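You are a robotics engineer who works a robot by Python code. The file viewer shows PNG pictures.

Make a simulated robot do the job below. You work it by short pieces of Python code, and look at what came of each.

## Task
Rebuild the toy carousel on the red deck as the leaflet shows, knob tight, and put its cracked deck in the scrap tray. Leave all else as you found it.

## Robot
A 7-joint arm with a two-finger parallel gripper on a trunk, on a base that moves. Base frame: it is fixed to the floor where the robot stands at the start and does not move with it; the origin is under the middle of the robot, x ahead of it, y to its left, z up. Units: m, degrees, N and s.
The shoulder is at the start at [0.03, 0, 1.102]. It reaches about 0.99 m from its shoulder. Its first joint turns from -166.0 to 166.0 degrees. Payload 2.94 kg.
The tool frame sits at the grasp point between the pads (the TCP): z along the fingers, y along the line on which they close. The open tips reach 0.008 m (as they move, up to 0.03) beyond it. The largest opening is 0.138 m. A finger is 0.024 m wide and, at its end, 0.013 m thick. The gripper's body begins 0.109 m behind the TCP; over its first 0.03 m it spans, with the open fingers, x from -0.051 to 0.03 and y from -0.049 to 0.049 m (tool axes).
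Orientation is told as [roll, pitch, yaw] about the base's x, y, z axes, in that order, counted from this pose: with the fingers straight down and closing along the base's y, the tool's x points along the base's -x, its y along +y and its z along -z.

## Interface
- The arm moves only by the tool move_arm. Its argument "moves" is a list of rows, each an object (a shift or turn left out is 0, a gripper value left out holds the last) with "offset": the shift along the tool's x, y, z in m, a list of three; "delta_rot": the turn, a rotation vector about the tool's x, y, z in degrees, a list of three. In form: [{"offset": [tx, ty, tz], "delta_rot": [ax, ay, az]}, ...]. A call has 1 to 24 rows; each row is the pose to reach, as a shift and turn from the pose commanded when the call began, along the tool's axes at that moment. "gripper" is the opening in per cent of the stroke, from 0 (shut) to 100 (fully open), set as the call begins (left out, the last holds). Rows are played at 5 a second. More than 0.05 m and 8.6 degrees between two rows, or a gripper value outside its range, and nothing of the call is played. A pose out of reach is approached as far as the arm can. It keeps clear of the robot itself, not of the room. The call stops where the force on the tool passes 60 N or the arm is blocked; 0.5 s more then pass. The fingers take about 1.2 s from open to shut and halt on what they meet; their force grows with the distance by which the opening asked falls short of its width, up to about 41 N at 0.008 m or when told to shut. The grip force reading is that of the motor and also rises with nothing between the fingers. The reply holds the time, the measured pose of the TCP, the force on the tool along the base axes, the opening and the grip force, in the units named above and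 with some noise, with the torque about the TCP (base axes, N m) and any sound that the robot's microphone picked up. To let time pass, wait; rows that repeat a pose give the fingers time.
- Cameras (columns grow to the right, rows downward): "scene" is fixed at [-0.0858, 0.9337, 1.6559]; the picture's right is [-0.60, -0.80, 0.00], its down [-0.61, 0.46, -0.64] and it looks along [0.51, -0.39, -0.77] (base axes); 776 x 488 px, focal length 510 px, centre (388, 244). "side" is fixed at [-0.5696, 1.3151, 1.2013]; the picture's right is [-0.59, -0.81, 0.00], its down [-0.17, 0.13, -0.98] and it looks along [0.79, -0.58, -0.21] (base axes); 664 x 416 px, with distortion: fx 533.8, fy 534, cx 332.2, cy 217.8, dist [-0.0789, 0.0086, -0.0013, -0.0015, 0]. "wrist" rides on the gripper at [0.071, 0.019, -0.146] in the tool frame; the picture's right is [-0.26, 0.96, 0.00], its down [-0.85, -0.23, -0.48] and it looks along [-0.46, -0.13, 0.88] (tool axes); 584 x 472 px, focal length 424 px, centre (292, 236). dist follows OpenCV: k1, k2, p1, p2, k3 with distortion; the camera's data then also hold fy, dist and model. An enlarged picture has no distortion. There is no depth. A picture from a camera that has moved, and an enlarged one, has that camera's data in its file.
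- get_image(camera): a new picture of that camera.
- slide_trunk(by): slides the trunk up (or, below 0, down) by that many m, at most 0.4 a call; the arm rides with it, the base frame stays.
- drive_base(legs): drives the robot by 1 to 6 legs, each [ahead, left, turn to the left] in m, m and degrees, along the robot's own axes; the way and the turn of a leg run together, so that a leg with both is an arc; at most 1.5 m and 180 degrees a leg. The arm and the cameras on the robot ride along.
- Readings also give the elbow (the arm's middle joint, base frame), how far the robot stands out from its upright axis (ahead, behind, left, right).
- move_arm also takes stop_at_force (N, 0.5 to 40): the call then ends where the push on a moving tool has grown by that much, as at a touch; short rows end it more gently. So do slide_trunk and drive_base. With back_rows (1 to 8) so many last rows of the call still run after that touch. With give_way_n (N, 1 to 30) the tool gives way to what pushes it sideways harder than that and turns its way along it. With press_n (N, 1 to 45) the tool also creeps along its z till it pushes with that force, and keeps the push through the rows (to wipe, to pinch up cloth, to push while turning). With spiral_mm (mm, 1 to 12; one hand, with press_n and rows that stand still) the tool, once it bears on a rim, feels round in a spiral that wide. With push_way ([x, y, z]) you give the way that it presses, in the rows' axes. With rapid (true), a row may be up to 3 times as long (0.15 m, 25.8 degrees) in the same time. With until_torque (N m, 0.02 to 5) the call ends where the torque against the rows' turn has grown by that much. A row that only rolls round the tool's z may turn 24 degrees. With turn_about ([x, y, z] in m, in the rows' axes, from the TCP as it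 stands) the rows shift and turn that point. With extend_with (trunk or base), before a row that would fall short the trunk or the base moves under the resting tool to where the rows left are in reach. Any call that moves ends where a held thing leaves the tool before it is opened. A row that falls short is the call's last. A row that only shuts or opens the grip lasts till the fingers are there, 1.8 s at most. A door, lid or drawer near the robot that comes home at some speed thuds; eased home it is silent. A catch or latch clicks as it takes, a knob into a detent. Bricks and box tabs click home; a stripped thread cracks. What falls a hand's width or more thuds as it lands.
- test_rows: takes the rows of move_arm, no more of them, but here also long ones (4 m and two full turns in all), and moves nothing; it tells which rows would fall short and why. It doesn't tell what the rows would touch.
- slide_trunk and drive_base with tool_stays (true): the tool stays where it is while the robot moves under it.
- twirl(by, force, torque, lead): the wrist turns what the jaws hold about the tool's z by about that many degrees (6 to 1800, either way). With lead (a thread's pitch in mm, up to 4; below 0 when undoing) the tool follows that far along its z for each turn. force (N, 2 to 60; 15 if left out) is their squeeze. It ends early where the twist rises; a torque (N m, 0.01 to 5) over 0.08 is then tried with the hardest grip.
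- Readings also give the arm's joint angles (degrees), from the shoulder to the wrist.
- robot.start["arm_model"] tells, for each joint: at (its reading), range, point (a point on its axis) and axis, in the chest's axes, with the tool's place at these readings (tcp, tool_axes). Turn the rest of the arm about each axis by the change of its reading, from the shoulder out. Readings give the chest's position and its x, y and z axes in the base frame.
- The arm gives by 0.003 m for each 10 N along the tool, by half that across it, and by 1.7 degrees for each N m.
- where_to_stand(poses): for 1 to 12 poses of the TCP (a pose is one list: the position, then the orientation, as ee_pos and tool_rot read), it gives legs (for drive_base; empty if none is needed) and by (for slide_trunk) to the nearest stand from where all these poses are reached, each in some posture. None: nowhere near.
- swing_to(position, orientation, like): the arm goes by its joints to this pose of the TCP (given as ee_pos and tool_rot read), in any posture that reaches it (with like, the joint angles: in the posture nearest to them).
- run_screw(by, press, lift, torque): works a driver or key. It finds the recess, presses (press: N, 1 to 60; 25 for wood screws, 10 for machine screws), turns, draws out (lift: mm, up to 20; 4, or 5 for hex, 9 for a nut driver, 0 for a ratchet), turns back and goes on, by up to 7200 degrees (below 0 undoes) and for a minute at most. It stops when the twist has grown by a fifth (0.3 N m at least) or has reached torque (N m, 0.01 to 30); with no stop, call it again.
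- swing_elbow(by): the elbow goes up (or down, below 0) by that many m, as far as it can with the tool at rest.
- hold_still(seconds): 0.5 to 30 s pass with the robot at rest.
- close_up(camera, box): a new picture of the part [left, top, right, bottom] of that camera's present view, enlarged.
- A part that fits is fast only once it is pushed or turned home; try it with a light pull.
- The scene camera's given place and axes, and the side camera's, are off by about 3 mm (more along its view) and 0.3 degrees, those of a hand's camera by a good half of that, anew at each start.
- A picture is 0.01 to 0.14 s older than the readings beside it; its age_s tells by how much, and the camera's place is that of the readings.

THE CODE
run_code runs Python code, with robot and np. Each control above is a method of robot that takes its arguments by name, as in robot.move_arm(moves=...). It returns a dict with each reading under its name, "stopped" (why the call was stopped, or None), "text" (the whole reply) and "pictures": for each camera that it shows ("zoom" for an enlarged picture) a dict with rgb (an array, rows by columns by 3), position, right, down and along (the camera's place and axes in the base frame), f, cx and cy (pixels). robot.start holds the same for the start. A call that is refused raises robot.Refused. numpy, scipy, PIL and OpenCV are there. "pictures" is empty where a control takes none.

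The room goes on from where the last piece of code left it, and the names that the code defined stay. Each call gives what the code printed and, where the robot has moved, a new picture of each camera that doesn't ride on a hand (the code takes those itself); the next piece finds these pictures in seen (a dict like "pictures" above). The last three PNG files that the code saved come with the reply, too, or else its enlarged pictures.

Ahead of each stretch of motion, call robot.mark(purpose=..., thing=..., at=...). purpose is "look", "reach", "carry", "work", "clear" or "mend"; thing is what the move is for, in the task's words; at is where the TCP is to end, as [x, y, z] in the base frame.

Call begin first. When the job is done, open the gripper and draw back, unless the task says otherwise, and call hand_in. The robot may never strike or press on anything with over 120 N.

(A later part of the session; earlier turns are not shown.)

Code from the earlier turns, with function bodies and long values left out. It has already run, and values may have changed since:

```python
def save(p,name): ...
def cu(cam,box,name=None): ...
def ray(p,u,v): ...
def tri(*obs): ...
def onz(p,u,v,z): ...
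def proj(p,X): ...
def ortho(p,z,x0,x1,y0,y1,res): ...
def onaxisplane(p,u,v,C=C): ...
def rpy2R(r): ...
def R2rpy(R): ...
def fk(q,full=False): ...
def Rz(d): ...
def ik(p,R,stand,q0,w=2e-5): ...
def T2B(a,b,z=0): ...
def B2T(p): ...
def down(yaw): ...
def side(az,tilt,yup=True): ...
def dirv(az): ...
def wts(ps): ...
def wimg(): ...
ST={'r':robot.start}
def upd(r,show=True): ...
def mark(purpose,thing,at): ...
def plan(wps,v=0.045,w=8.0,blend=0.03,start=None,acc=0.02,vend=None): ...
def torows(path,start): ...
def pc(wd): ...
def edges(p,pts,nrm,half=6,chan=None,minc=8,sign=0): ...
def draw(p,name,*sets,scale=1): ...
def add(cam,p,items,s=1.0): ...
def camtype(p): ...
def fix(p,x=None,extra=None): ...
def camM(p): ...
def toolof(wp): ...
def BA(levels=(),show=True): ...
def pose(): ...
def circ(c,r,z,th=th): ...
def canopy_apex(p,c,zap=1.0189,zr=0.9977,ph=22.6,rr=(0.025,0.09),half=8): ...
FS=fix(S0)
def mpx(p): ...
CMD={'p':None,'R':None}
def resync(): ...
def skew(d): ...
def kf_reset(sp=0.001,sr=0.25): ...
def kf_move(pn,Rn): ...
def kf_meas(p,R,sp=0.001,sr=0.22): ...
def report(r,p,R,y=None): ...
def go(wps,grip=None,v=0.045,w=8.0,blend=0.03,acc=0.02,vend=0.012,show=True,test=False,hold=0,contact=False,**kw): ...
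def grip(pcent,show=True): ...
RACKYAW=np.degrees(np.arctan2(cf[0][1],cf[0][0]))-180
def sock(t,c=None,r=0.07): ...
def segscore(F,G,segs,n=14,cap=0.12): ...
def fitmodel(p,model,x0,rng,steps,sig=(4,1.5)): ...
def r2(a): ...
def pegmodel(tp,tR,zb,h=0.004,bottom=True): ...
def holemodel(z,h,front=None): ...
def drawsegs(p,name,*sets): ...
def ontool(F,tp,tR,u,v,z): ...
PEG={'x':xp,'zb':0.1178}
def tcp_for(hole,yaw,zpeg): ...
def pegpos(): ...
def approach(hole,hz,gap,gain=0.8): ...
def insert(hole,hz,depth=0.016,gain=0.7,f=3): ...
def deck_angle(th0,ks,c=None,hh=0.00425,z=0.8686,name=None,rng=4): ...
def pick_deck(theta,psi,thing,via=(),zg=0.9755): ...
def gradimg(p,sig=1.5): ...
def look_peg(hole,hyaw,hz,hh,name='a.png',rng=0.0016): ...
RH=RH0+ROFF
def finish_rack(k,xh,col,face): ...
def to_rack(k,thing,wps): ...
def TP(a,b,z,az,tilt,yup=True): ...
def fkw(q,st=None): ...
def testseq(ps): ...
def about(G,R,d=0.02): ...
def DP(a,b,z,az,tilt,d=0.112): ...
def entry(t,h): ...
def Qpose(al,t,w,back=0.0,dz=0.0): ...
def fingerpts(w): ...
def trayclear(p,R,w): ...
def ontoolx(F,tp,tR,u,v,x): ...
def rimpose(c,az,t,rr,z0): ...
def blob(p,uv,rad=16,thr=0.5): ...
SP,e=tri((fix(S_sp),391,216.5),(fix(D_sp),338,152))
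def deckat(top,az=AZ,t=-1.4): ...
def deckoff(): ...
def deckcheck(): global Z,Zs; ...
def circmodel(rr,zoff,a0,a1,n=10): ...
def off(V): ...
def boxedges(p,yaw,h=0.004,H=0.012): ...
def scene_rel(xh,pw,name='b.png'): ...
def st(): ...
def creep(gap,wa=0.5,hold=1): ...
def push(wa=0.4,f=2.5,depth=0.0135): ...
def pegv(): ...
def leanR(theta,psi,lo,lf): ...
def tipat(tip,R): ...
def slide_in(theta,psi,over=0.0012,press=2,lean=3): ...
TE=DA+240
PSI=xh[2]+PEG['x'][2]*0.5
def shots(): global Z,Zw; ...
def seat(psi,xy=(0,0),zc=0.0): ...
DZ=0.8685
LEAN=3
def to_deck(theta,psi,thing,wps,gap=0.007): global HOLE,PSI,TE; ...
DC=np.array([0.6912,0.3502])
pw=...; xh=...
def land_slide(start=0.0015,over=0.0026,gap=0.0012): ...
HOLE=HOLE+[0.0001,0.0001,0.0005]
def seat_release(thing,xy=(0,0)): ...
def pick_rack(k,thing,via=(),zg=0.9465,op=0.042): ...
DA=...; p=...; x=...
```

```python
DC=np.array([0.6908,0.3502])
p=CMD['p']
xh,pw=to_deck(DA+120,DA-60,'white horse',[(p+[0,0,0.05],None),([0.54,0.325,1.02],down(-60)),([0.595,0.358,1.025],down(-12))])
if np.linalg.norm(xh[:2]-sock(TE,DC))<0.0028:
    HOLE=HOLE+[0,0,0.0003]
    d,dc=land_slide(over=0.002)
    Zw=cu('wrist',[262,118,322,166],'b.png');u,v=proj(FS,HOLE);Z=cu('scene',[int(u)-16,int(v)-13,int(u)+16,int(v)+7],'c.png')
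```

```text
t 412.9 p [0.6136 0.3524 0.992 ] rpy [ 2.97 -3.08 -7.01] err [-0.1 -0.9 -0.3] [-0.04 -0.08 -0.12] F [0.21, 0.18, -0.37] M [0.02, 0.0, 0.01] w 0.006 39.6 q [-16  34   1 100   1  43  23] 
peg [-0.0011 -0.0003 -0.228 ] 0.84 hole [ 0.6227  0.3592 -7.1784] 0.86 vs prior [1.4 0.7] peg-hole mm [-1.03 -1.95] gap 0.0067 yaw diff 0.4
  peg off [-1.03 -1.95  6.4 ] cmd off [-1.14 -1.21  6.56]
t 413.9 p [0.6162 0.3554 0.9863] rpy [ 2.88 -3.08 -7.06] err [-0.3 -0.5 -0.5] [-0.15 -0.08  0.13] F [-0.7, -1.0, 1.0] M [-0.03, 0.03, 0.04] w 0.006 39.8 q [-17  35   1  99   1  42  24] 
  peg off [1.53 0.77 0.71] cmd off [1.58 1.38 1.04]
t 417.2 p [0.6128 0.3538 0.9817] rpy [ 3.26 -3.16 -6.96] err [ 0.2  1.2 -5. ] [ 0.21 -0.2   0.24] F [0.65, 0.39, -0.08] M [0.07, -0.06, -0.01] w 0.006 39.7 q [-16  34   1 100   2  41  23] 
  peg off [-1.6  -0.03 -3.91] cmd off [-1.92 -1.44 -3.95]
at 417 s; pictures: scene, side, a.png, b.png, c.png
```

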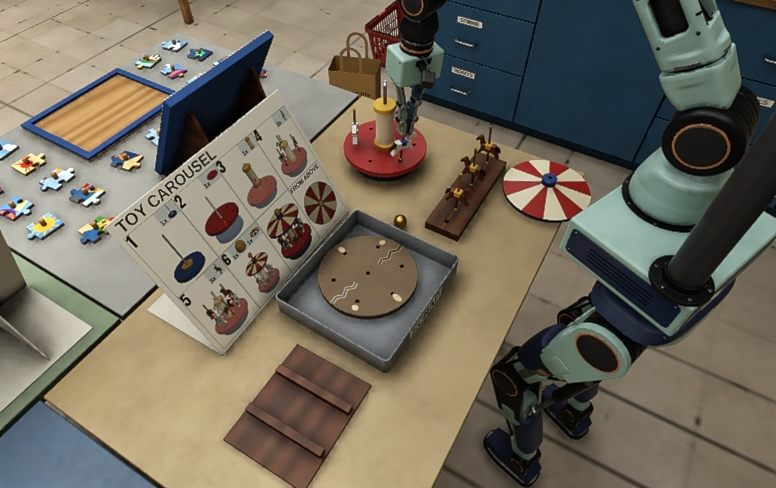

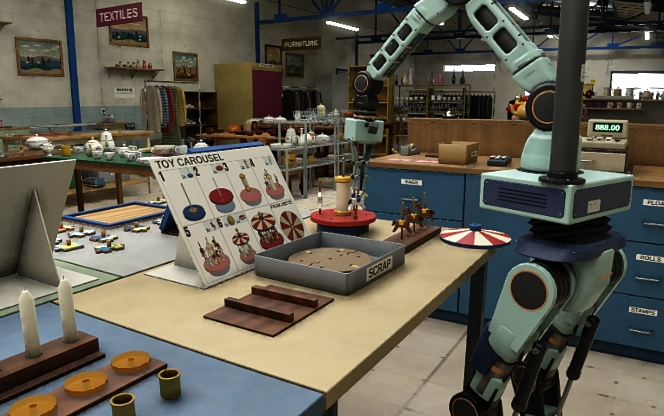

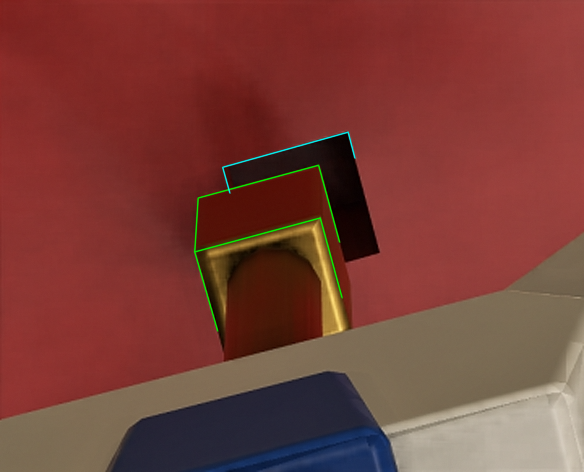

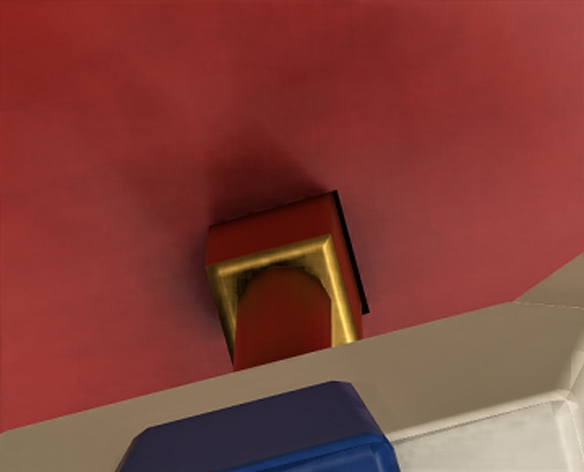

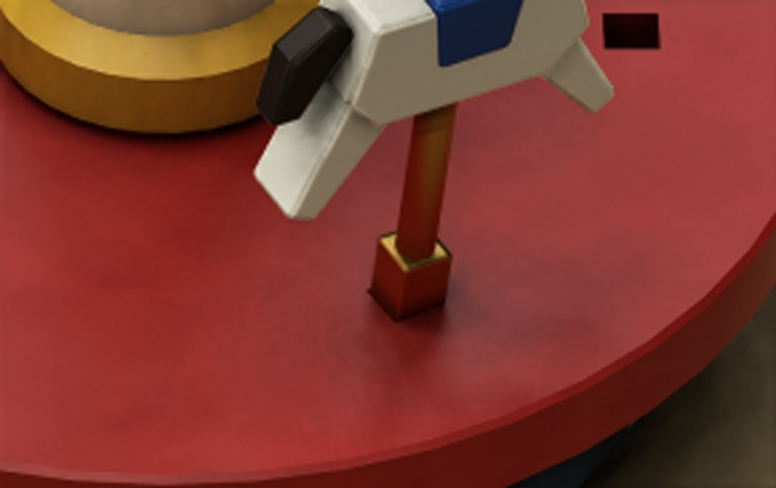

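```python
if seat_release('white horse'):
    p=CMD['p']
    pick_rack(0,'brown horse',via=[(p+[0,0,0.045],None),([0.565,0.24,1.02],down(-45))])
    x=deck_angle(DA,[1,3],c=DC+[0.0005,0.0003],z=0.8697,name='a.png');DA=x[2]
    p=CMD['p'];PEG['x'][2]=0
    wpF=[(p+[0,0,0.05],None),([0.64,0.215,1.085],down(-60)),([*sock(315,DC,r=0.085),1.105],down(-30)),([*sock(DA-60,DC,r=0.074),1.10],down(DA-60))]
    tp,tR=tipat(np.r_[sock(DA-60,DC),DZ+0.007],leanR(DA-60,DA-60,3,3))
    go(wpF+[(tp+[0,0,0.025],tR),(tp,tR)],test=True)
```

```text
peg off [-1.6  -0.03 -3.91] cmd off [-1.92 -1.44 -3.95]
t 418.6 p [0.6199 0.3602 0.9823] rpy [-0.14 -0.12 -6.97] err [-1.3  0.9  1.3] [-0.16 -0.11  0.14] F [-1.2, 0.1, -0.1] M [0.0, 0.09, 0.01] w 0.006 39.2 q [-19  38   0  94   0  48  26] 
t 420.5 p [0.6219 0.3598 0.9739] rpy [ 0.18  0.05 -6.96] err [0.7 0.5 0. ] [0.19 0.03 0.16] F [0.1, 0.3, 1.2] M [0.0, 0.0, 0.0] w 0.006 39.4 q [-18  39   0  93   0  48  26] STOP stopped in row 7: the force on the tool changed by as much as was asked; the commanded pose now lies on the row's line, as far along as the tool got
  peg off [  0.17   0.52 -12.11] cmd off [ -0.43  -0.31 -12.13]
t 421.3 p [0.6218 0.3598 0.9739] rpy [ 0.18  0.05 -6.96] F [0.23, -0.1, 0.1] M [0.01, 0.0, 0.0] w 0.0339 0.1 q [-18  39   0  93   0  48  25] 
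t 425.0 p [0.5209 0.1692 0.948 ] rpy [ -0.09  -0.17 -66.9 ] err [0.5 0.8 1.5] [-0.19  0.01  0.09] F [-0.8, -0.5, -0.1] M [0.0, 0.02, 0.01] w 0.0418 0.1 q [ -9  28 -14 122  12  32  53] 
t 426.0 p [0.5208 0.1694 0.9479] rpy [ -0.09  -0.17 -66.89] F [-0.19, 0.35, -0.1] M [0.02, 0.01, 0.0] w 0.0057 40.5 q [ -9  28 -14 122  12  32  53] 
in hand [-0.0005 -0.0007  0.4206] 0.98 0.12033867269491094
deck [ 0.6912  0.3506 53.0933] 1.0
17 rows every row is in reach
at 426 s; pictures: scene, side, c.png, b.png, a.png
```

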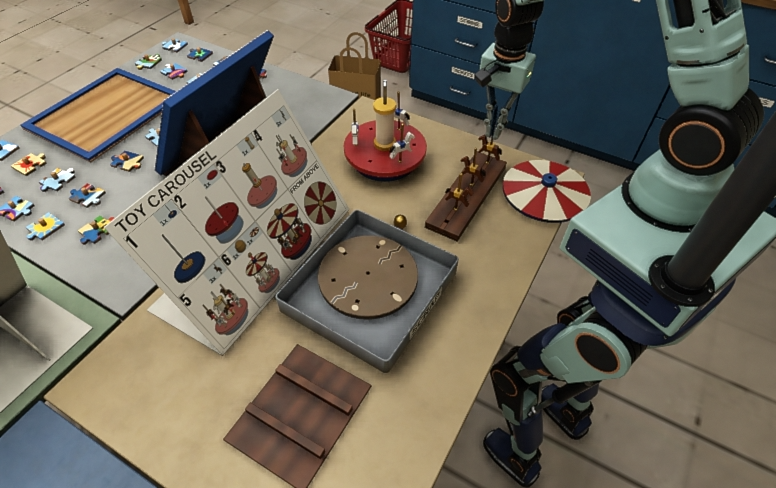

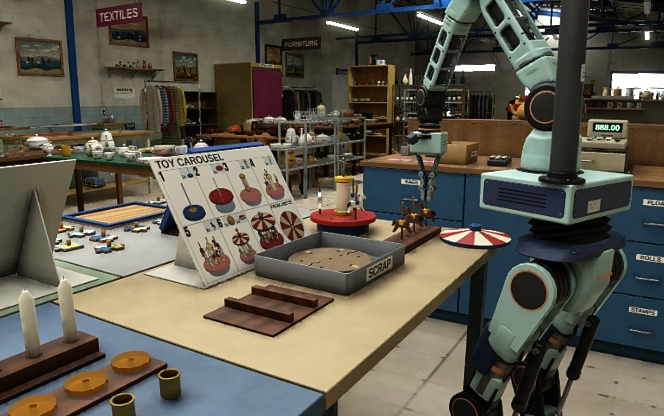

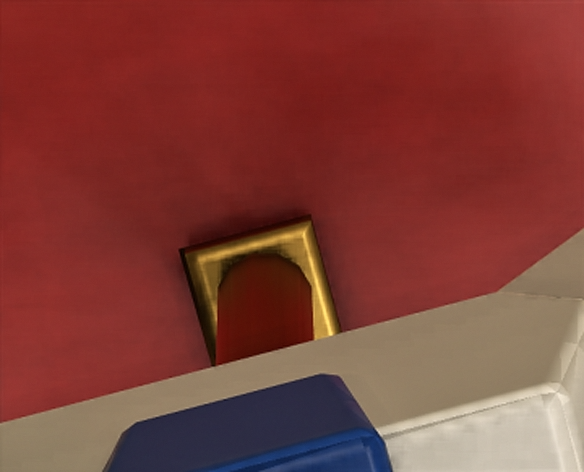

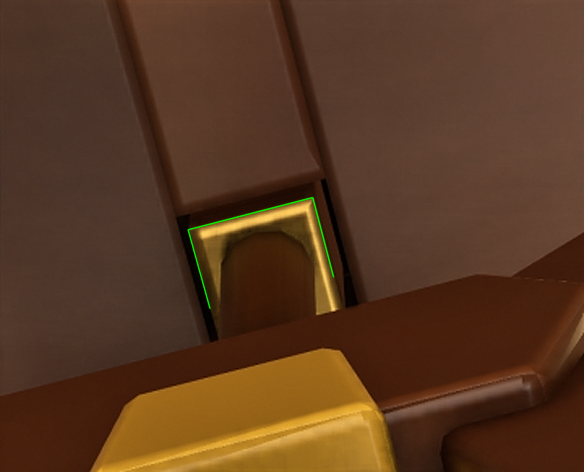

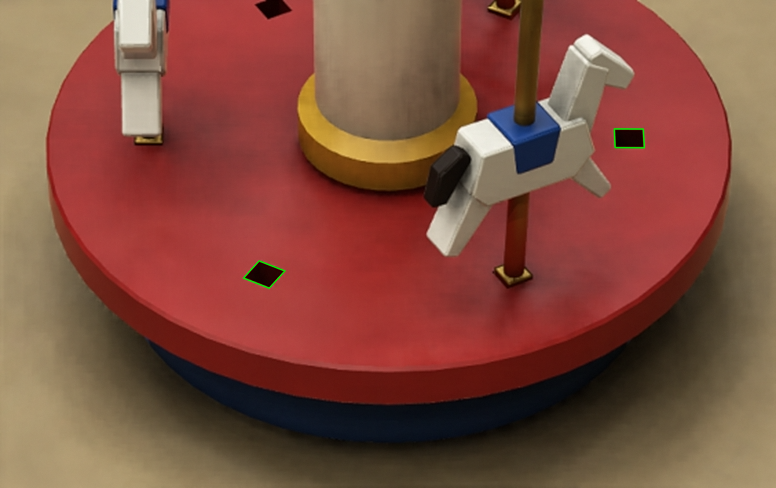

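```python
wpF=[(p+[0,0,0.05],None),([0.64,0.215,1.10],down(-60)),([*sock(315,DC,r=0.085),1.113],down(-30)),([*sock(DA-60,DC,r=0.074),1.108],down(DA-60)),([*sock(DA-60,DC,r=0.074),1.06],down(DA-60))]
xh,pw=to_deck(DA-60,DA-60,'brown horse',wpF)
Z=cu('scene',[338,90,432,185],'b.png');Zw=cu('wrist',[170,40,420,240],'c.png')
```

```text
t 431.5 p [0.7672 0.3481 0.997 ] rpy [-3.03  2.85 -7.12] err [0.4 0.1 1.5] [-0.05 -0.15 -0.13] F [-0.11, -0.13, -0.25] M [-0.03, -0.04, 0.01] w 0.0057 39.6 q [-15  65  -3  38   1  80  21] 
peg [-0.0008 -0.0005 -0.2862] 0.89 hole [ 0.762   0.3417 -7.2432] 0.83 vs prior [ 1.7 -0.1] peg-hole mm [-0.81  0.29] gap 0.0084 yaw diff 0.4
at 432 s; pictures: scene, side, a.png, b.png, c.png
```

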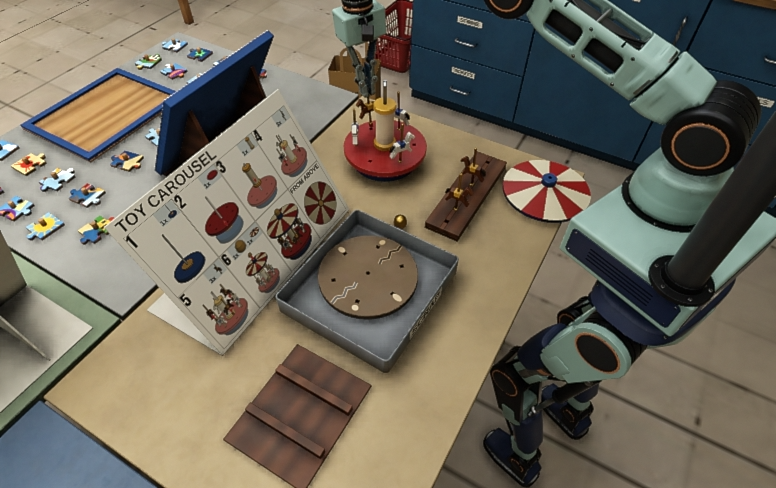

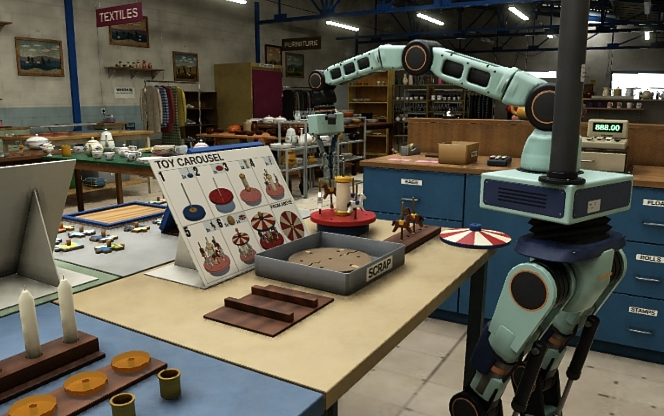

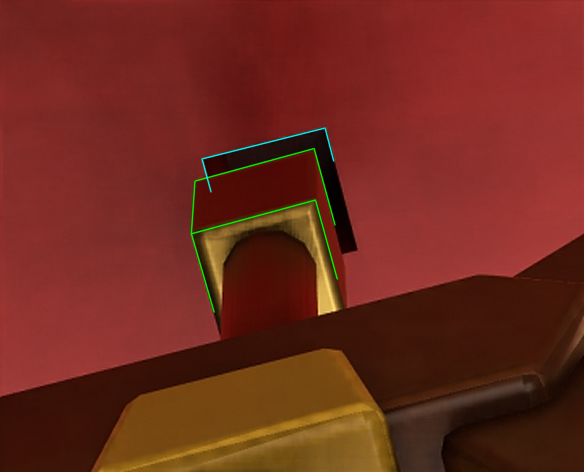

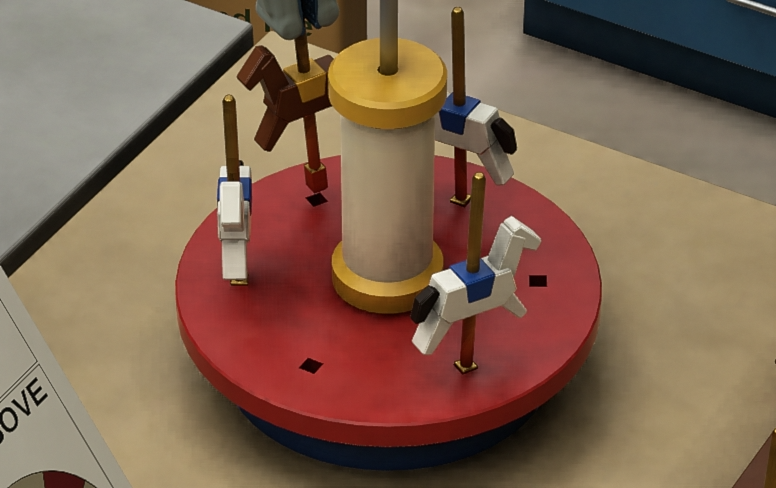

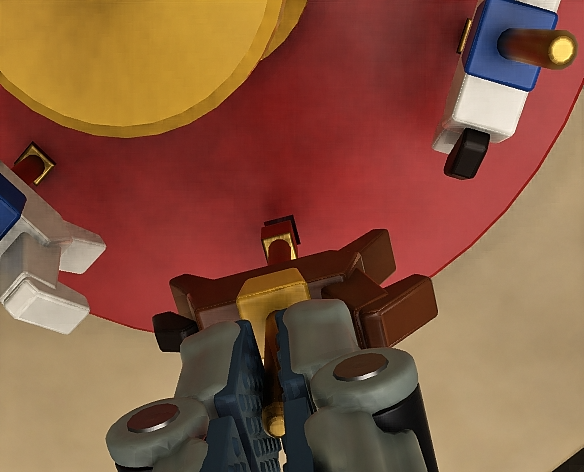

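```python
HOLE=HOLE+[0,0,0.0003]
d,dc=land_slide(over=0.002)
Zw=cu('wrist',[262,118,322,166],'a.png')
if d[2]<-0.002 and seat_release('brown horse'):
    p=CMD['p']
    pick_rack(2,'brown horse',via=[(p+[0,0,0.052],None),([*sock(310,DC,r=0.085),1.035],down(-45)),([0.62,0.245,1.025],down(-67))])
    x=deck_angle(DA,[1,3],c=DC+[0.0005,0.0003],z=0.8697);DA=x[2]
else: shots()
```

```text
peg off [-0.81  0.29  8.14] cmd off [-1.31  0.27  7.42]
t 432.6 p [0.7662 0.3473 0.9891] rpy [-3.07  2.89 -7.17] err [-0.3  0.8 -0.9] [-0.07 -0.08  0.13] F [-0.5, -0.9, 0.0] M [-0.01, -0.04, -0.02] w 0.0057 39.7 q [-15  65  -3  39   1  79  21] 
  peg off [-1.88 -0.63  0.32] cmd off [-1.88 -1.1   0.9 ]
t 435.5 p [0.7693 0.3495 0.986 ] rpy [-3.28  2.98 -7.15] err [-1.3  0.  -3.7] [-0.25  0.03  0.16] F [-1.13, -0.9, 0.29] M [-0.15, 0.13, 0.01] w 0.0057 40.2 q [-15  67  -3  36   1  80  21] 
  peg off [ 0.91  1.22 -2.75] cmd off [ 1.95  1.57 -2.79]
  peg off [ 0.91  1.22 -2.75] cmd off [ 1.95  1.57 -2.79]
t 436.8 p [0.7614 0.3427 0.984 ] rpy [ 0.12 -0.05 -7.03] err [-0.4  0.1 -0.1] [ 0.11 -0.06  0.19] F [0.4, 0.1, -0.7] M [-0.05, -0.05, -0.02] w 0.0057 39.9 q [-14  59  -2  52   2  68  19] 
t 438.7 p [0.7615 0.3426 0.9787] rpy [ 0.03  0.13 -7.12] err [-0.2 -0.1 -0. ] [0.04 0.13 0.1 ] F [-0.6, -0.7, 1.3] M [-0.04, -0.05, -0.03] w 0.0057 39.0 q [-14  60  -2  52   2  68  20] STOP stopped in row 7: the force on the tool changed by as much as was asked; the commanded pose now lies on the row's line, as far along as the tool got
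  peg off [ -0.03   0.38 -10.41] cmd off [  0.42   0.35 -10.41]
t 439.4 p [0.7614 0.3448 0.9773] rpy [ 0.    0.15 -7.07] F [0.29, -0.32, 0.18] M [0.0, -0.04, 0.01] w 0.0338 0.0 q [-14  60  -2  52   2  68  20] 
t 443.7 p [0.4843 0.2515 0.9452] rpy [ -0.01   0.09 -67.07] err [-0.9  0.1 -1.3] [ 0.08  0.04 -0.08] F [0.3, 0.1, 0.4] M [0.01, -0.02, -0.02] w 0.042 0.0 q [-21  25 -13 127  12  29  66] 
t 444.7 p [0.4842 0.2515 0.9453] rpy [  0.     0.09 -67.06] F [0.0, -0.2, -0.03] M [0.02, 0.01, -0.01] w 0.006 39.4 q [-21  25 -13 127  12  29  66] 
in hand [-0.0007 -0.0005  0.2994] 0.98 0.11768369578093452
deck [ 0.6912  0.3506 53.3418] 1.0
at 445 s; pictures: scene, side, a.png, c.png, b.png
```

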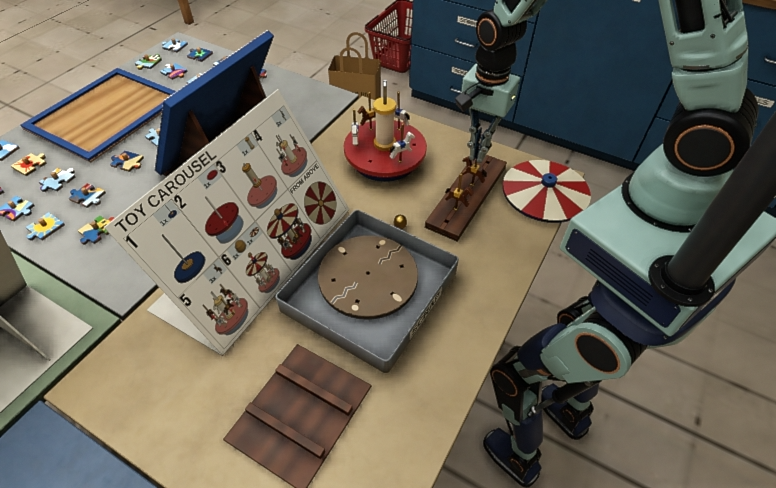

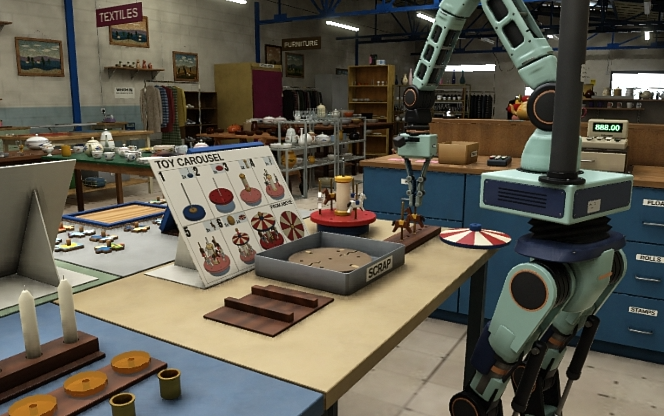

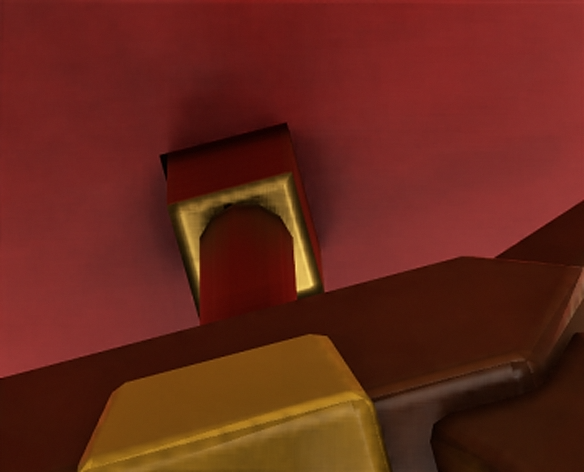

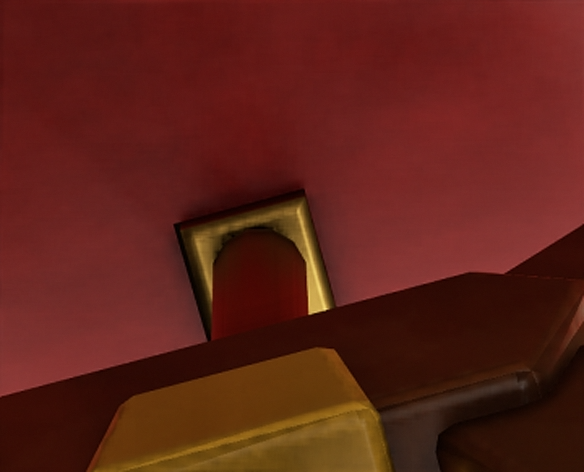

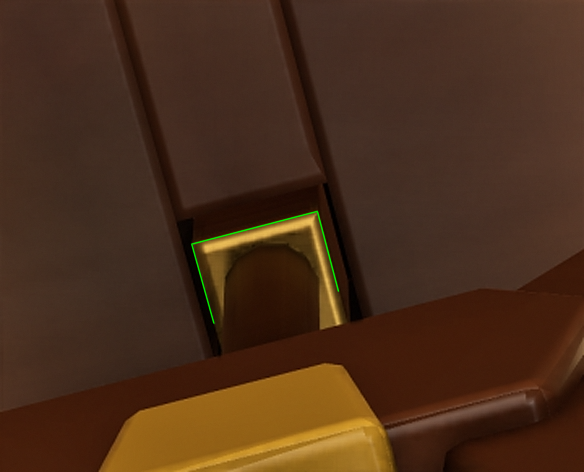

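```python
p=CMD['p']
xh,pw=to_deck(DA+180,DA-180,'brown horse',[(p+[0,0,0.05],None),([0.555,0.245,1.02],down(-95)),([*sock(DA+180,DC,r=0.115),1.025],down(DA-180))])
if np.linalg.norm(xh[:2]-sock(TE,DC))<0.0028:
    HOLE=HOLE+[0,0,0.0003]
    d,dc=land_slide(over=0.002)
    Zw=cu('wrist',[262,118,322,166],'b.png');u,v=proj(FS,HOLE);Z=cu('scene',[int(u)-16,int(v)-13,int(u)+16,int(v)+7],'c.png')
```

```text
t 449.0 p [0.65   0.2852 0.9917] rpy [  -3.09    2.83 -126.79] err [-1.1 -0.6 -1.2] [-0.08  0.17 -0.04] F [-0.35, 0.04, -0.05] M [0.01, 0.01, -0.01] w 0.006 39.5 q [-25  41 -24  90  25  54 118] 
peg [-0.0009 -0.0004  0.6079] 0.92 hole [   0.6469    0.2931 -126.4421] 0.78 vs prior [-2.1 -0.9] peg-hole mm [ 0.59 -0.01] gap 0.0058 yaw diff -1.0
  peg off [ 0.59 -0.01  5.53] cmd off [1.65 0.54 6.12]
t 450.3 p [0.6497 0.2869 0.9873] rpy [  -3.21    3.01 -126.32] err [ 0.6 -0.4 -0.1] [0.13 0.19 0.01] F [0.2, -0.1, -0.6] M [0.02, -0.03, -0.02] w 0.006 39.6 q [-25  41 -24  90  25  54 117] 
  peg off [0.25 2.17 1.12] cmd off [0.13 2.2  1.16]
t 453.3 p [0.6506 0.2821 0.9847] rpy [  -3.27    3.05 -126.36] err [ 1.1 -0.1 -2.7] [ 0.19  0.21 -0.02] F [-0.25, 0.91, 1.74] M [0.13, -0.02, -0.02] w 0.006 39.6 q [-24  41 -24  91  25  53 116] 
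  peg off [ 1.12 -2.49 -1.49] cmd off [ 0.44 -2.61 -1.46]
at 453 s; pictures: scene, side, a.png, b.png, c.png
```

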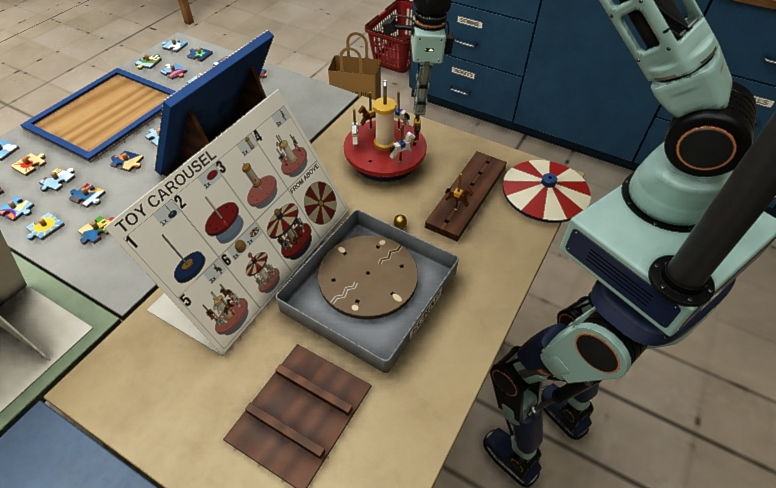

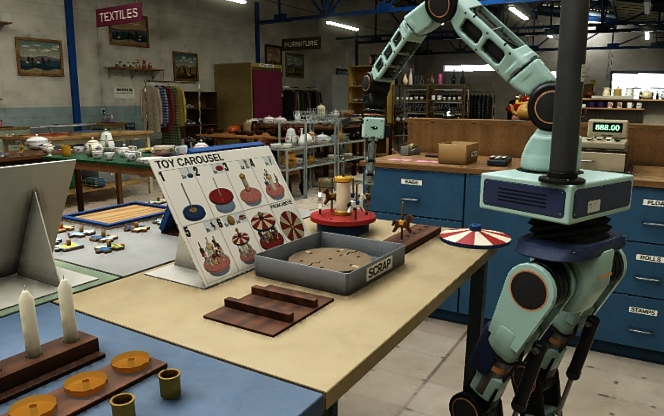

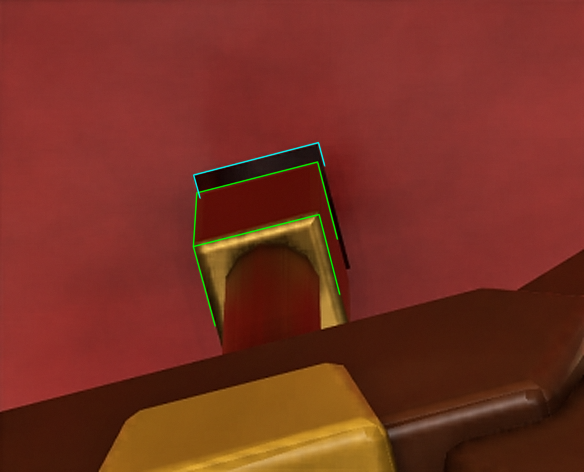

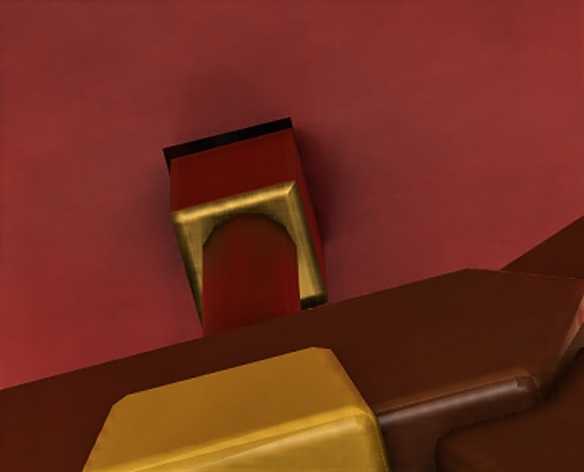

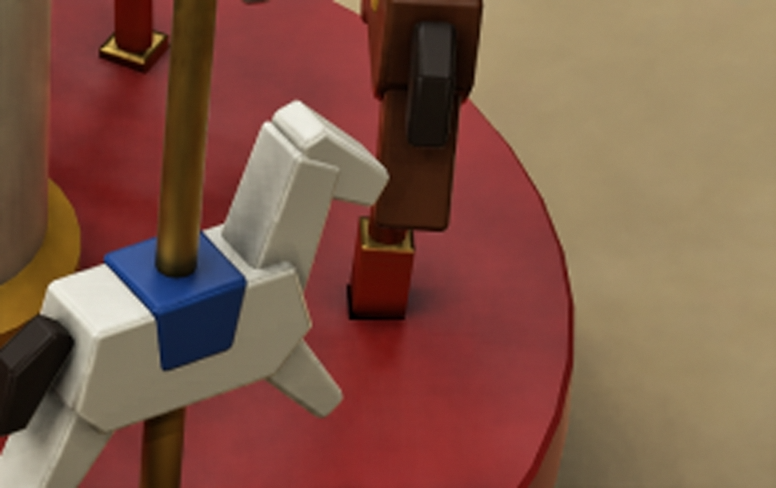

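```python
o=dirv(TE);f=dirv(TE+90);tip=CMD['p']+CMD['R']@pegv()
r=go([tipat(np.r_[HOLE[:2],tip[2]]-0.0009*o+0.0006*f,CMD['R'])],v=0.0005,acc=0.0005,vend=0.0005,hold=2,press_n=1,contact=True);d,dc=st();shots()
```

```text
t 455.3 p [0.6499 0.2855 0.9823] rpy [  -3.21    2.88 -126.27] err [-0.2  0.1 -2.4] [0.02 0.26 0.06] F [-0.58, -0.37, 0.13] M [-0.09, 0.04, 0.01] w 0.006 39.2 q [-24  42 -24  90  25  54 117] 
  peg off [ 0.31  0.54 -3.85] cmd off [ 0.97  0.54 -3.84]
at 455 s; pictures: scene, side, a.png, b.png
```

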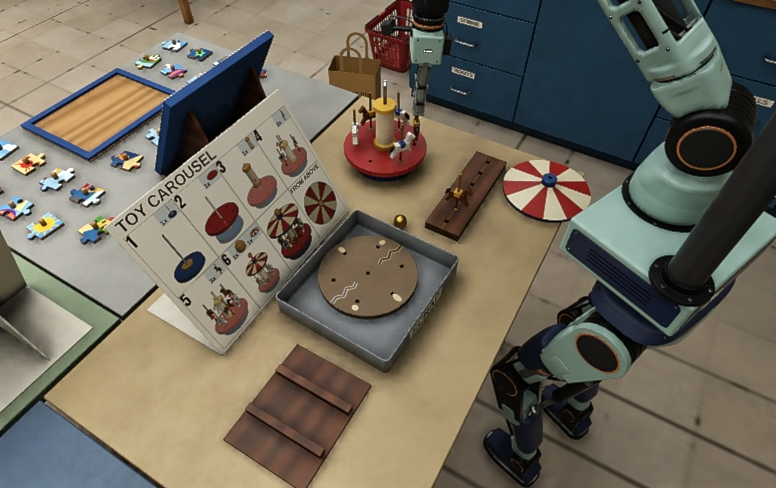

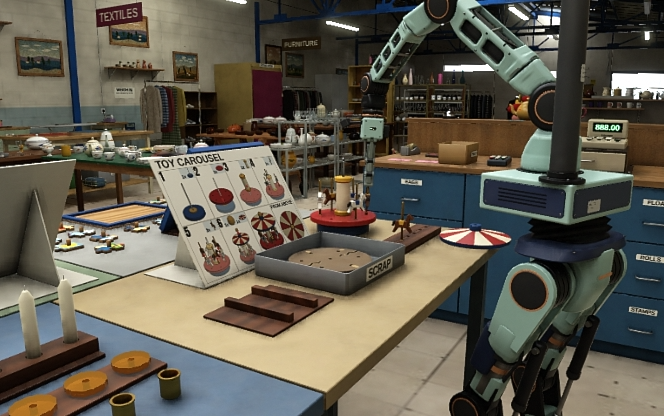

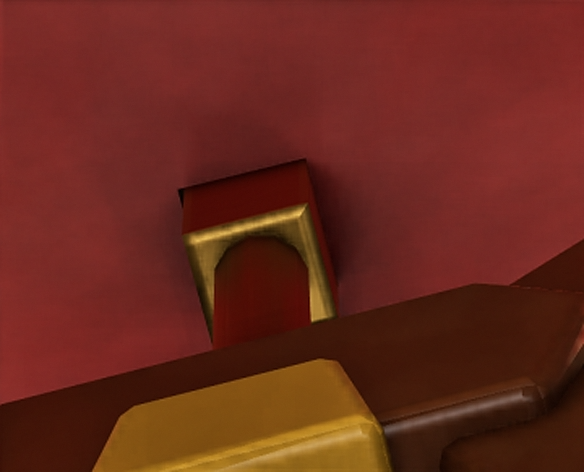

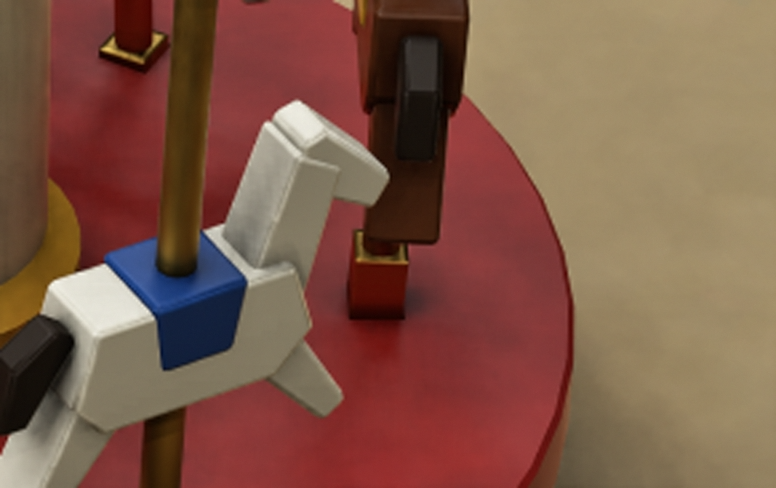

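```python
HOLE=HOLE+[0,0,-0.001]
if seat_release('brown horse'):
    p=CMD['p']
    pick_rack(4,'brown horse',via=[(p+[0,0,0.05],None),([0.55,0.315,1.02],down(-90))])
    x=deck_angle(DA,[1],c=np.array([0.6912,0.3506]),z=0.8697);DA=x[2]
    p=CMD['p']
    xh,pw=to_deck(DA+60,DA-120,'brown horse',[(p+[0,0,0.05],None),([0.56,0.415,1.022],None),([*sock(DA+64,DC,r=0.108),1.025],down(DA-120))])
    sol=scene_rel(xh,pw)
```

```text
peg off [ 0.31  0.54 -2.85] cmd off [ 0.97  0.54 -2.84]
t 456.4 p [0.6494 0.2922 0.9808] rpy [  -0.18    0.41 -126.37] err [ 1.5 -0.9  0.3] [ 0.44 -0.09 -0.12] F [0.0, 0.9, 0.8] M [0.06, -0.03, -0.03] w 0.006 39.9 q [-28  42 -26  91  22  52 121] 
t 458.2 p [0.6476 0.2933 0.9763] rpy [  -0.04   -0.12 -126.16] err [-0.4  0.2  0. ] [-0.08  0.1   0.09] F [-0.7, -0.6, 0.9] M [-0.04, 0.0, -0.04] w 0.006 39.4 q [-29  43 -26  91  22  52 121] STOP stopped in row 7: the force on the tool changed by as much as was asked; the commanded pose now lies on the row's line, as far along as the tool got
  peg off [-0.44 -0.52 -9.22] cmd off [ 0.12 -0.58 -9.23]
t 459.1 p [0.6475 0.2933 0.9762] rpy [  -0.05   -0.12 -126.17] F [0.05, -0.04, 0.23] M [-0.01, -0.01, -0.01] w 0.0345 0.1 q [-29  43 -26  91  22  52 121] 
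t 462.5 p [0.4517 0.3339 0.9448] rpy [  0.1   -0.16 -66.92] err [ 1.8 -0.5 -1.7] [-0.1  -0.15  0.07] F [0.2, -0.3, 0.9] M [-0.03, 0.04, 0.01] w 0.042 0.2 q [-34  24 -13 129  11  27  80] 
t 463.5 p [0.4515 0.3338 0.9446] rpy [  0.11  -0.15 -66.92] F [-0.07, 0.3, 0.04] M [0.03, 0.01, 0.0] w 0.006 39.6 q [-34  24 -13 129  11  27  80] 
in hand [ 0.0017 -0.0009 -0.2636] 0.97 0.11695179980424208
deck [ 0.6912  0.3506 53.3512] 1.0
t 467.4 p [0.656  0.4189 0.9931] rpy [  2.99  -2.9  -66.59] err [-0.5  2.4  0.8] [0.09 0.05 0.14] F [-0.08, -0.41, -0.16] M [-0.02, -0.01, -0.01] w 0.006 39.4 q [-33  44 -14  83   9  52  85] 
peg [ 0.0017 -0.0007 -0.2689] 0.67 hole [  0.6616   0.4152 -65.5924] 0.1 vs prior [-1.5  0.8] peg-hole mm [1.1  1.91] gap 0.0078 yaw diff -0.7
scene fits 0.79 0.73 offset mm [1.33 1.21] gap 5.56 resid [ 0.03  0.08 -0.01 -0.03] assumed gap 7.81
at 467 s; pictures: scene, side, c.png, a.png, b.png
```

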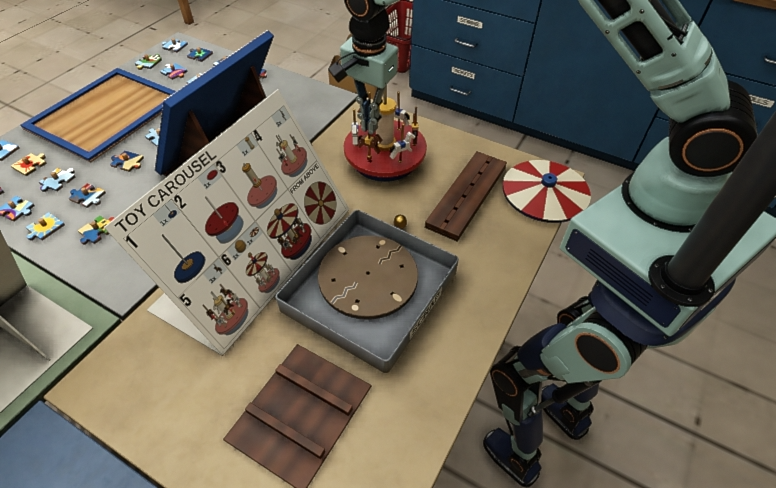

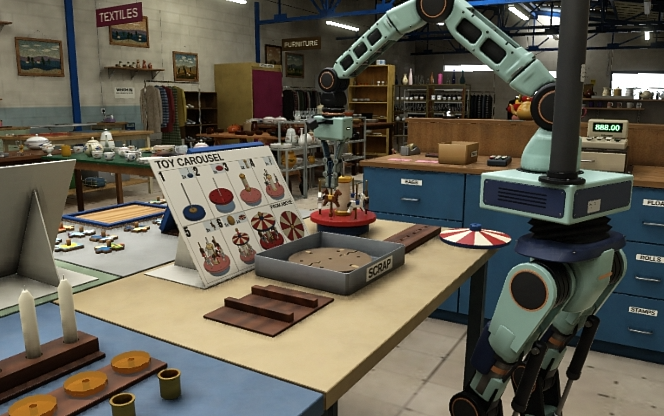

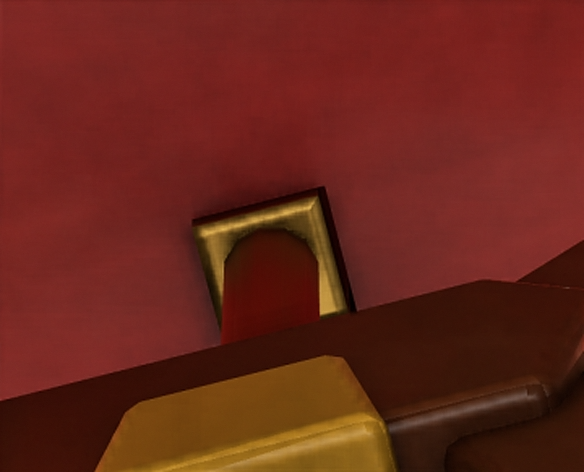

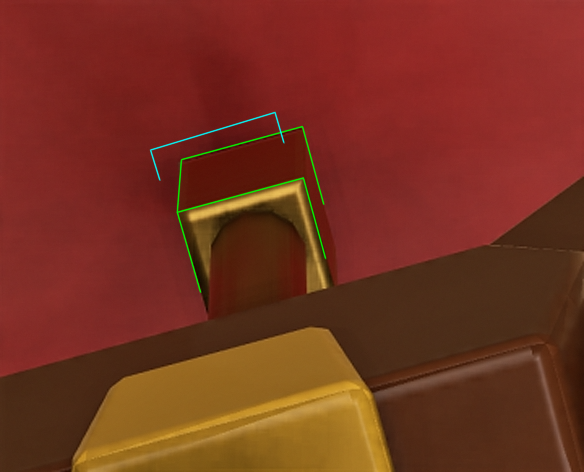

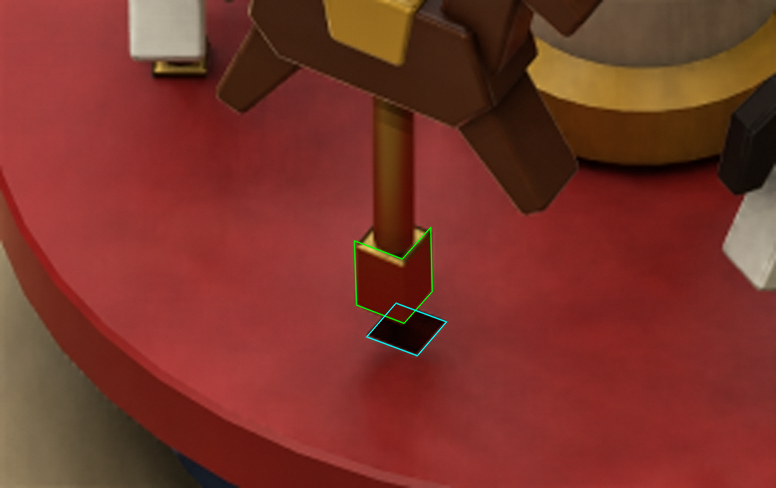

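```python
HOLE=np.array([0.6630,0.4146,DZ]);PSI=DA-120
o=dirv(TE);f=dirv(TE+90);R=leanR(TE,PSI,LEAN,LEAN);d,dc=st()
r=go([tipat(HOLE-0.0017*(o+f)+[0,0,0.0012],R)],v=0.003,acc=0.002,vend=0.0015);d,dc=st()
xh,pw=look_peg(HOLE[:2],PSI,DZ,0.00425,rng=0.0024);sol=scene_rel(xh,pw)
```

```text
peg off [-0.31  2.55  7.81] cmd off [0.09 0.75 7.38]
t 468.5 p [0.6598 0.4159 0.986 ] rpy [  2.94  -2.91 -66.56] err [ 1.4  0.3 -0.5] [0.05 0.09 0.17] F [0.6, 0.2, 1.4] M [-0.03, 0.01, 0.01] w 0.006 39.6 q [-33  44 -14  82   9  52  84] 
  peg off [ 3.46 -0.49  0.74] cmd off [ 2.57 -0.79  1.04]
peg [ 0.0015 -0.0006 -1.0931] 0.86 hole [  0.6638   0.4145 -66.0585] 0.94 vs prior [ 0.8 -0.1] peg-hole mm [ 2.72 -0.55] gap 0.0007 yaw diff 0.6
scene fits 0.76 0.56 offset mm [ 2.71 -0.52] gap 0.84 resid [-0.   -0.01  0.    0.  ] assumed gap 0.75
at 469 s; pictures: scene, side, a.png, b.png
```

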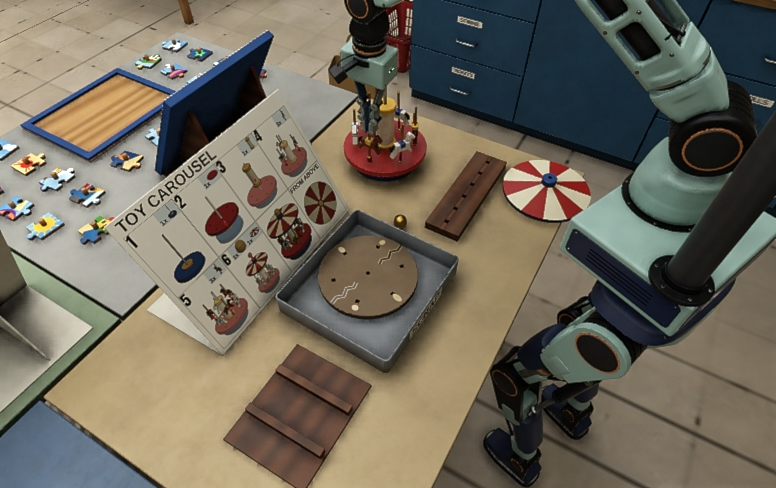

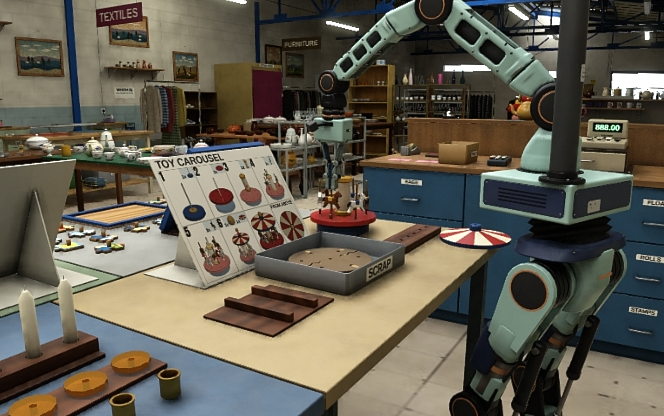

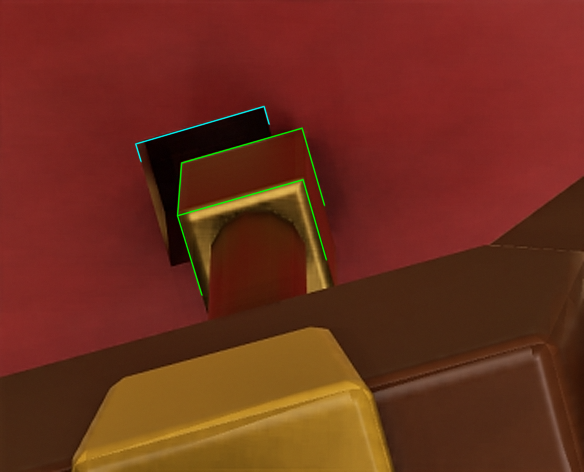

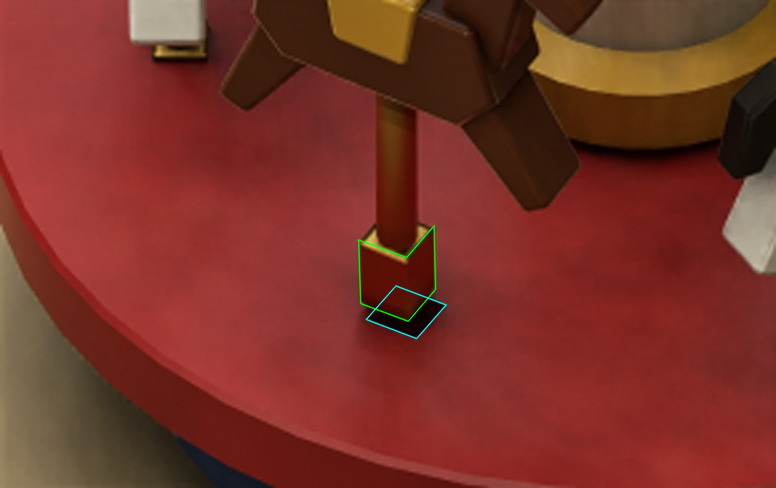

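```python
HOLE=np.r_[xh[:2],DZ];tip=CMD['p']+CMD['R']@pegv()
r=go([tipat(np.r_[HOLE[:2],tip[2]]+0.0018*(o+f),CMD['R'])],v=0.0006,acc=0.0001,vend=0.0006,hold=2,press_n=1,contact=True);d,dc=st();shots()
```

```text
t 471.5 p [0.657  0.4175 0.9857] rpy [  2.98  -3.08 -66.53] err [ 2.4 -0.  -0.6] [-0.09 -0.02  0.18] F [0.37, -1.14, 1.14] M [-0.08, -0.05, 0.0] w 0.006 39.0 q [-33  44 -14  83   9  51  85] 
  peg off [0.09 0.73 0.48] cmd off [-2.18  0.92  0.33]
at 472 s; pictures: scene, side, a.png, b.png
```

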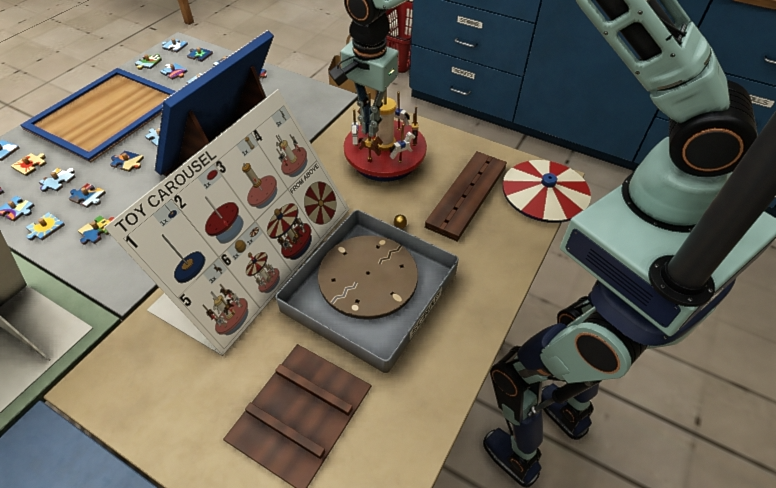

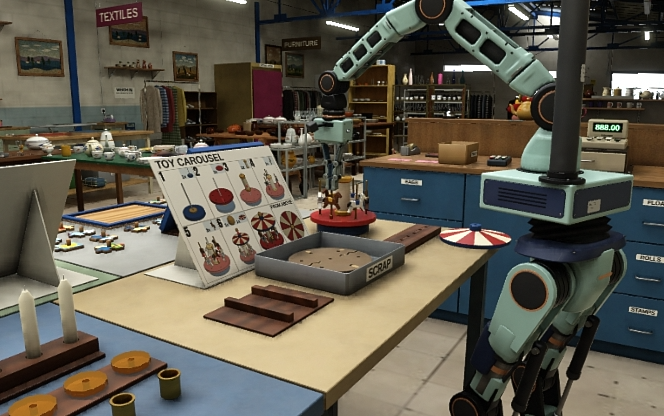

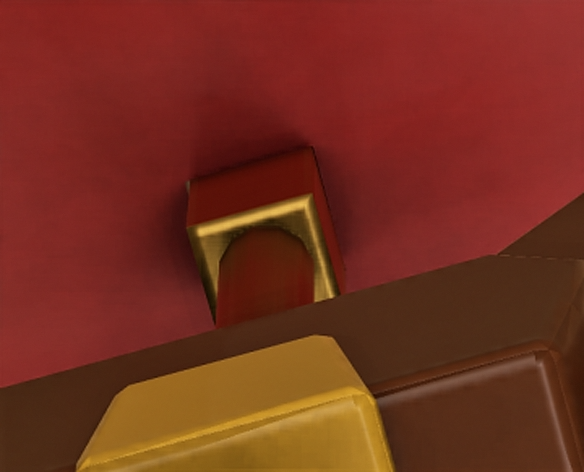

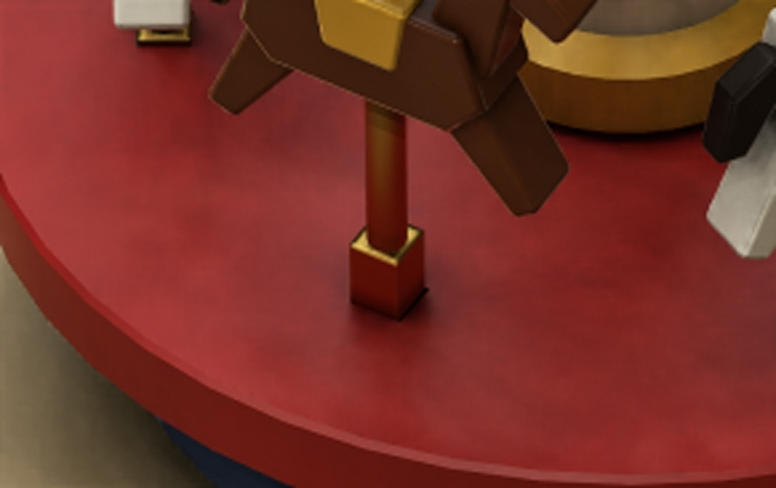

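```python
tip=CMD['p']+CMD['R']@pegv()
r=go([tipat(np.r_[HOLE[:2],tip[2]]+0.0002*o+0.001*f,leanR(TE,PSI+0.3,2,2))],v=0.0012,w=0.4,acc=0.0012,vend=0.0012,hold=3,press_n=2,contact=True);d,dc=st();shots()
```

```text
t 473.5 p [0.6591 0.4166 0.9801] rpy [  1.74  -2.02 -66.53] err [ 0.4  1.2 -5.6] [-0.11  0.23 -0.15] F [-0.47, 0.63, -0.12] M [0.07, 0.03, 0.02] w 0.006 39.4 q [-32  45 -13  81   9  53  84] 
  peg off [-1.03  0.79 -5.32] cmd off [-0.75 -0.22 -5.24]
at 473 s; pictures: scene, side, a.png, b.png
```

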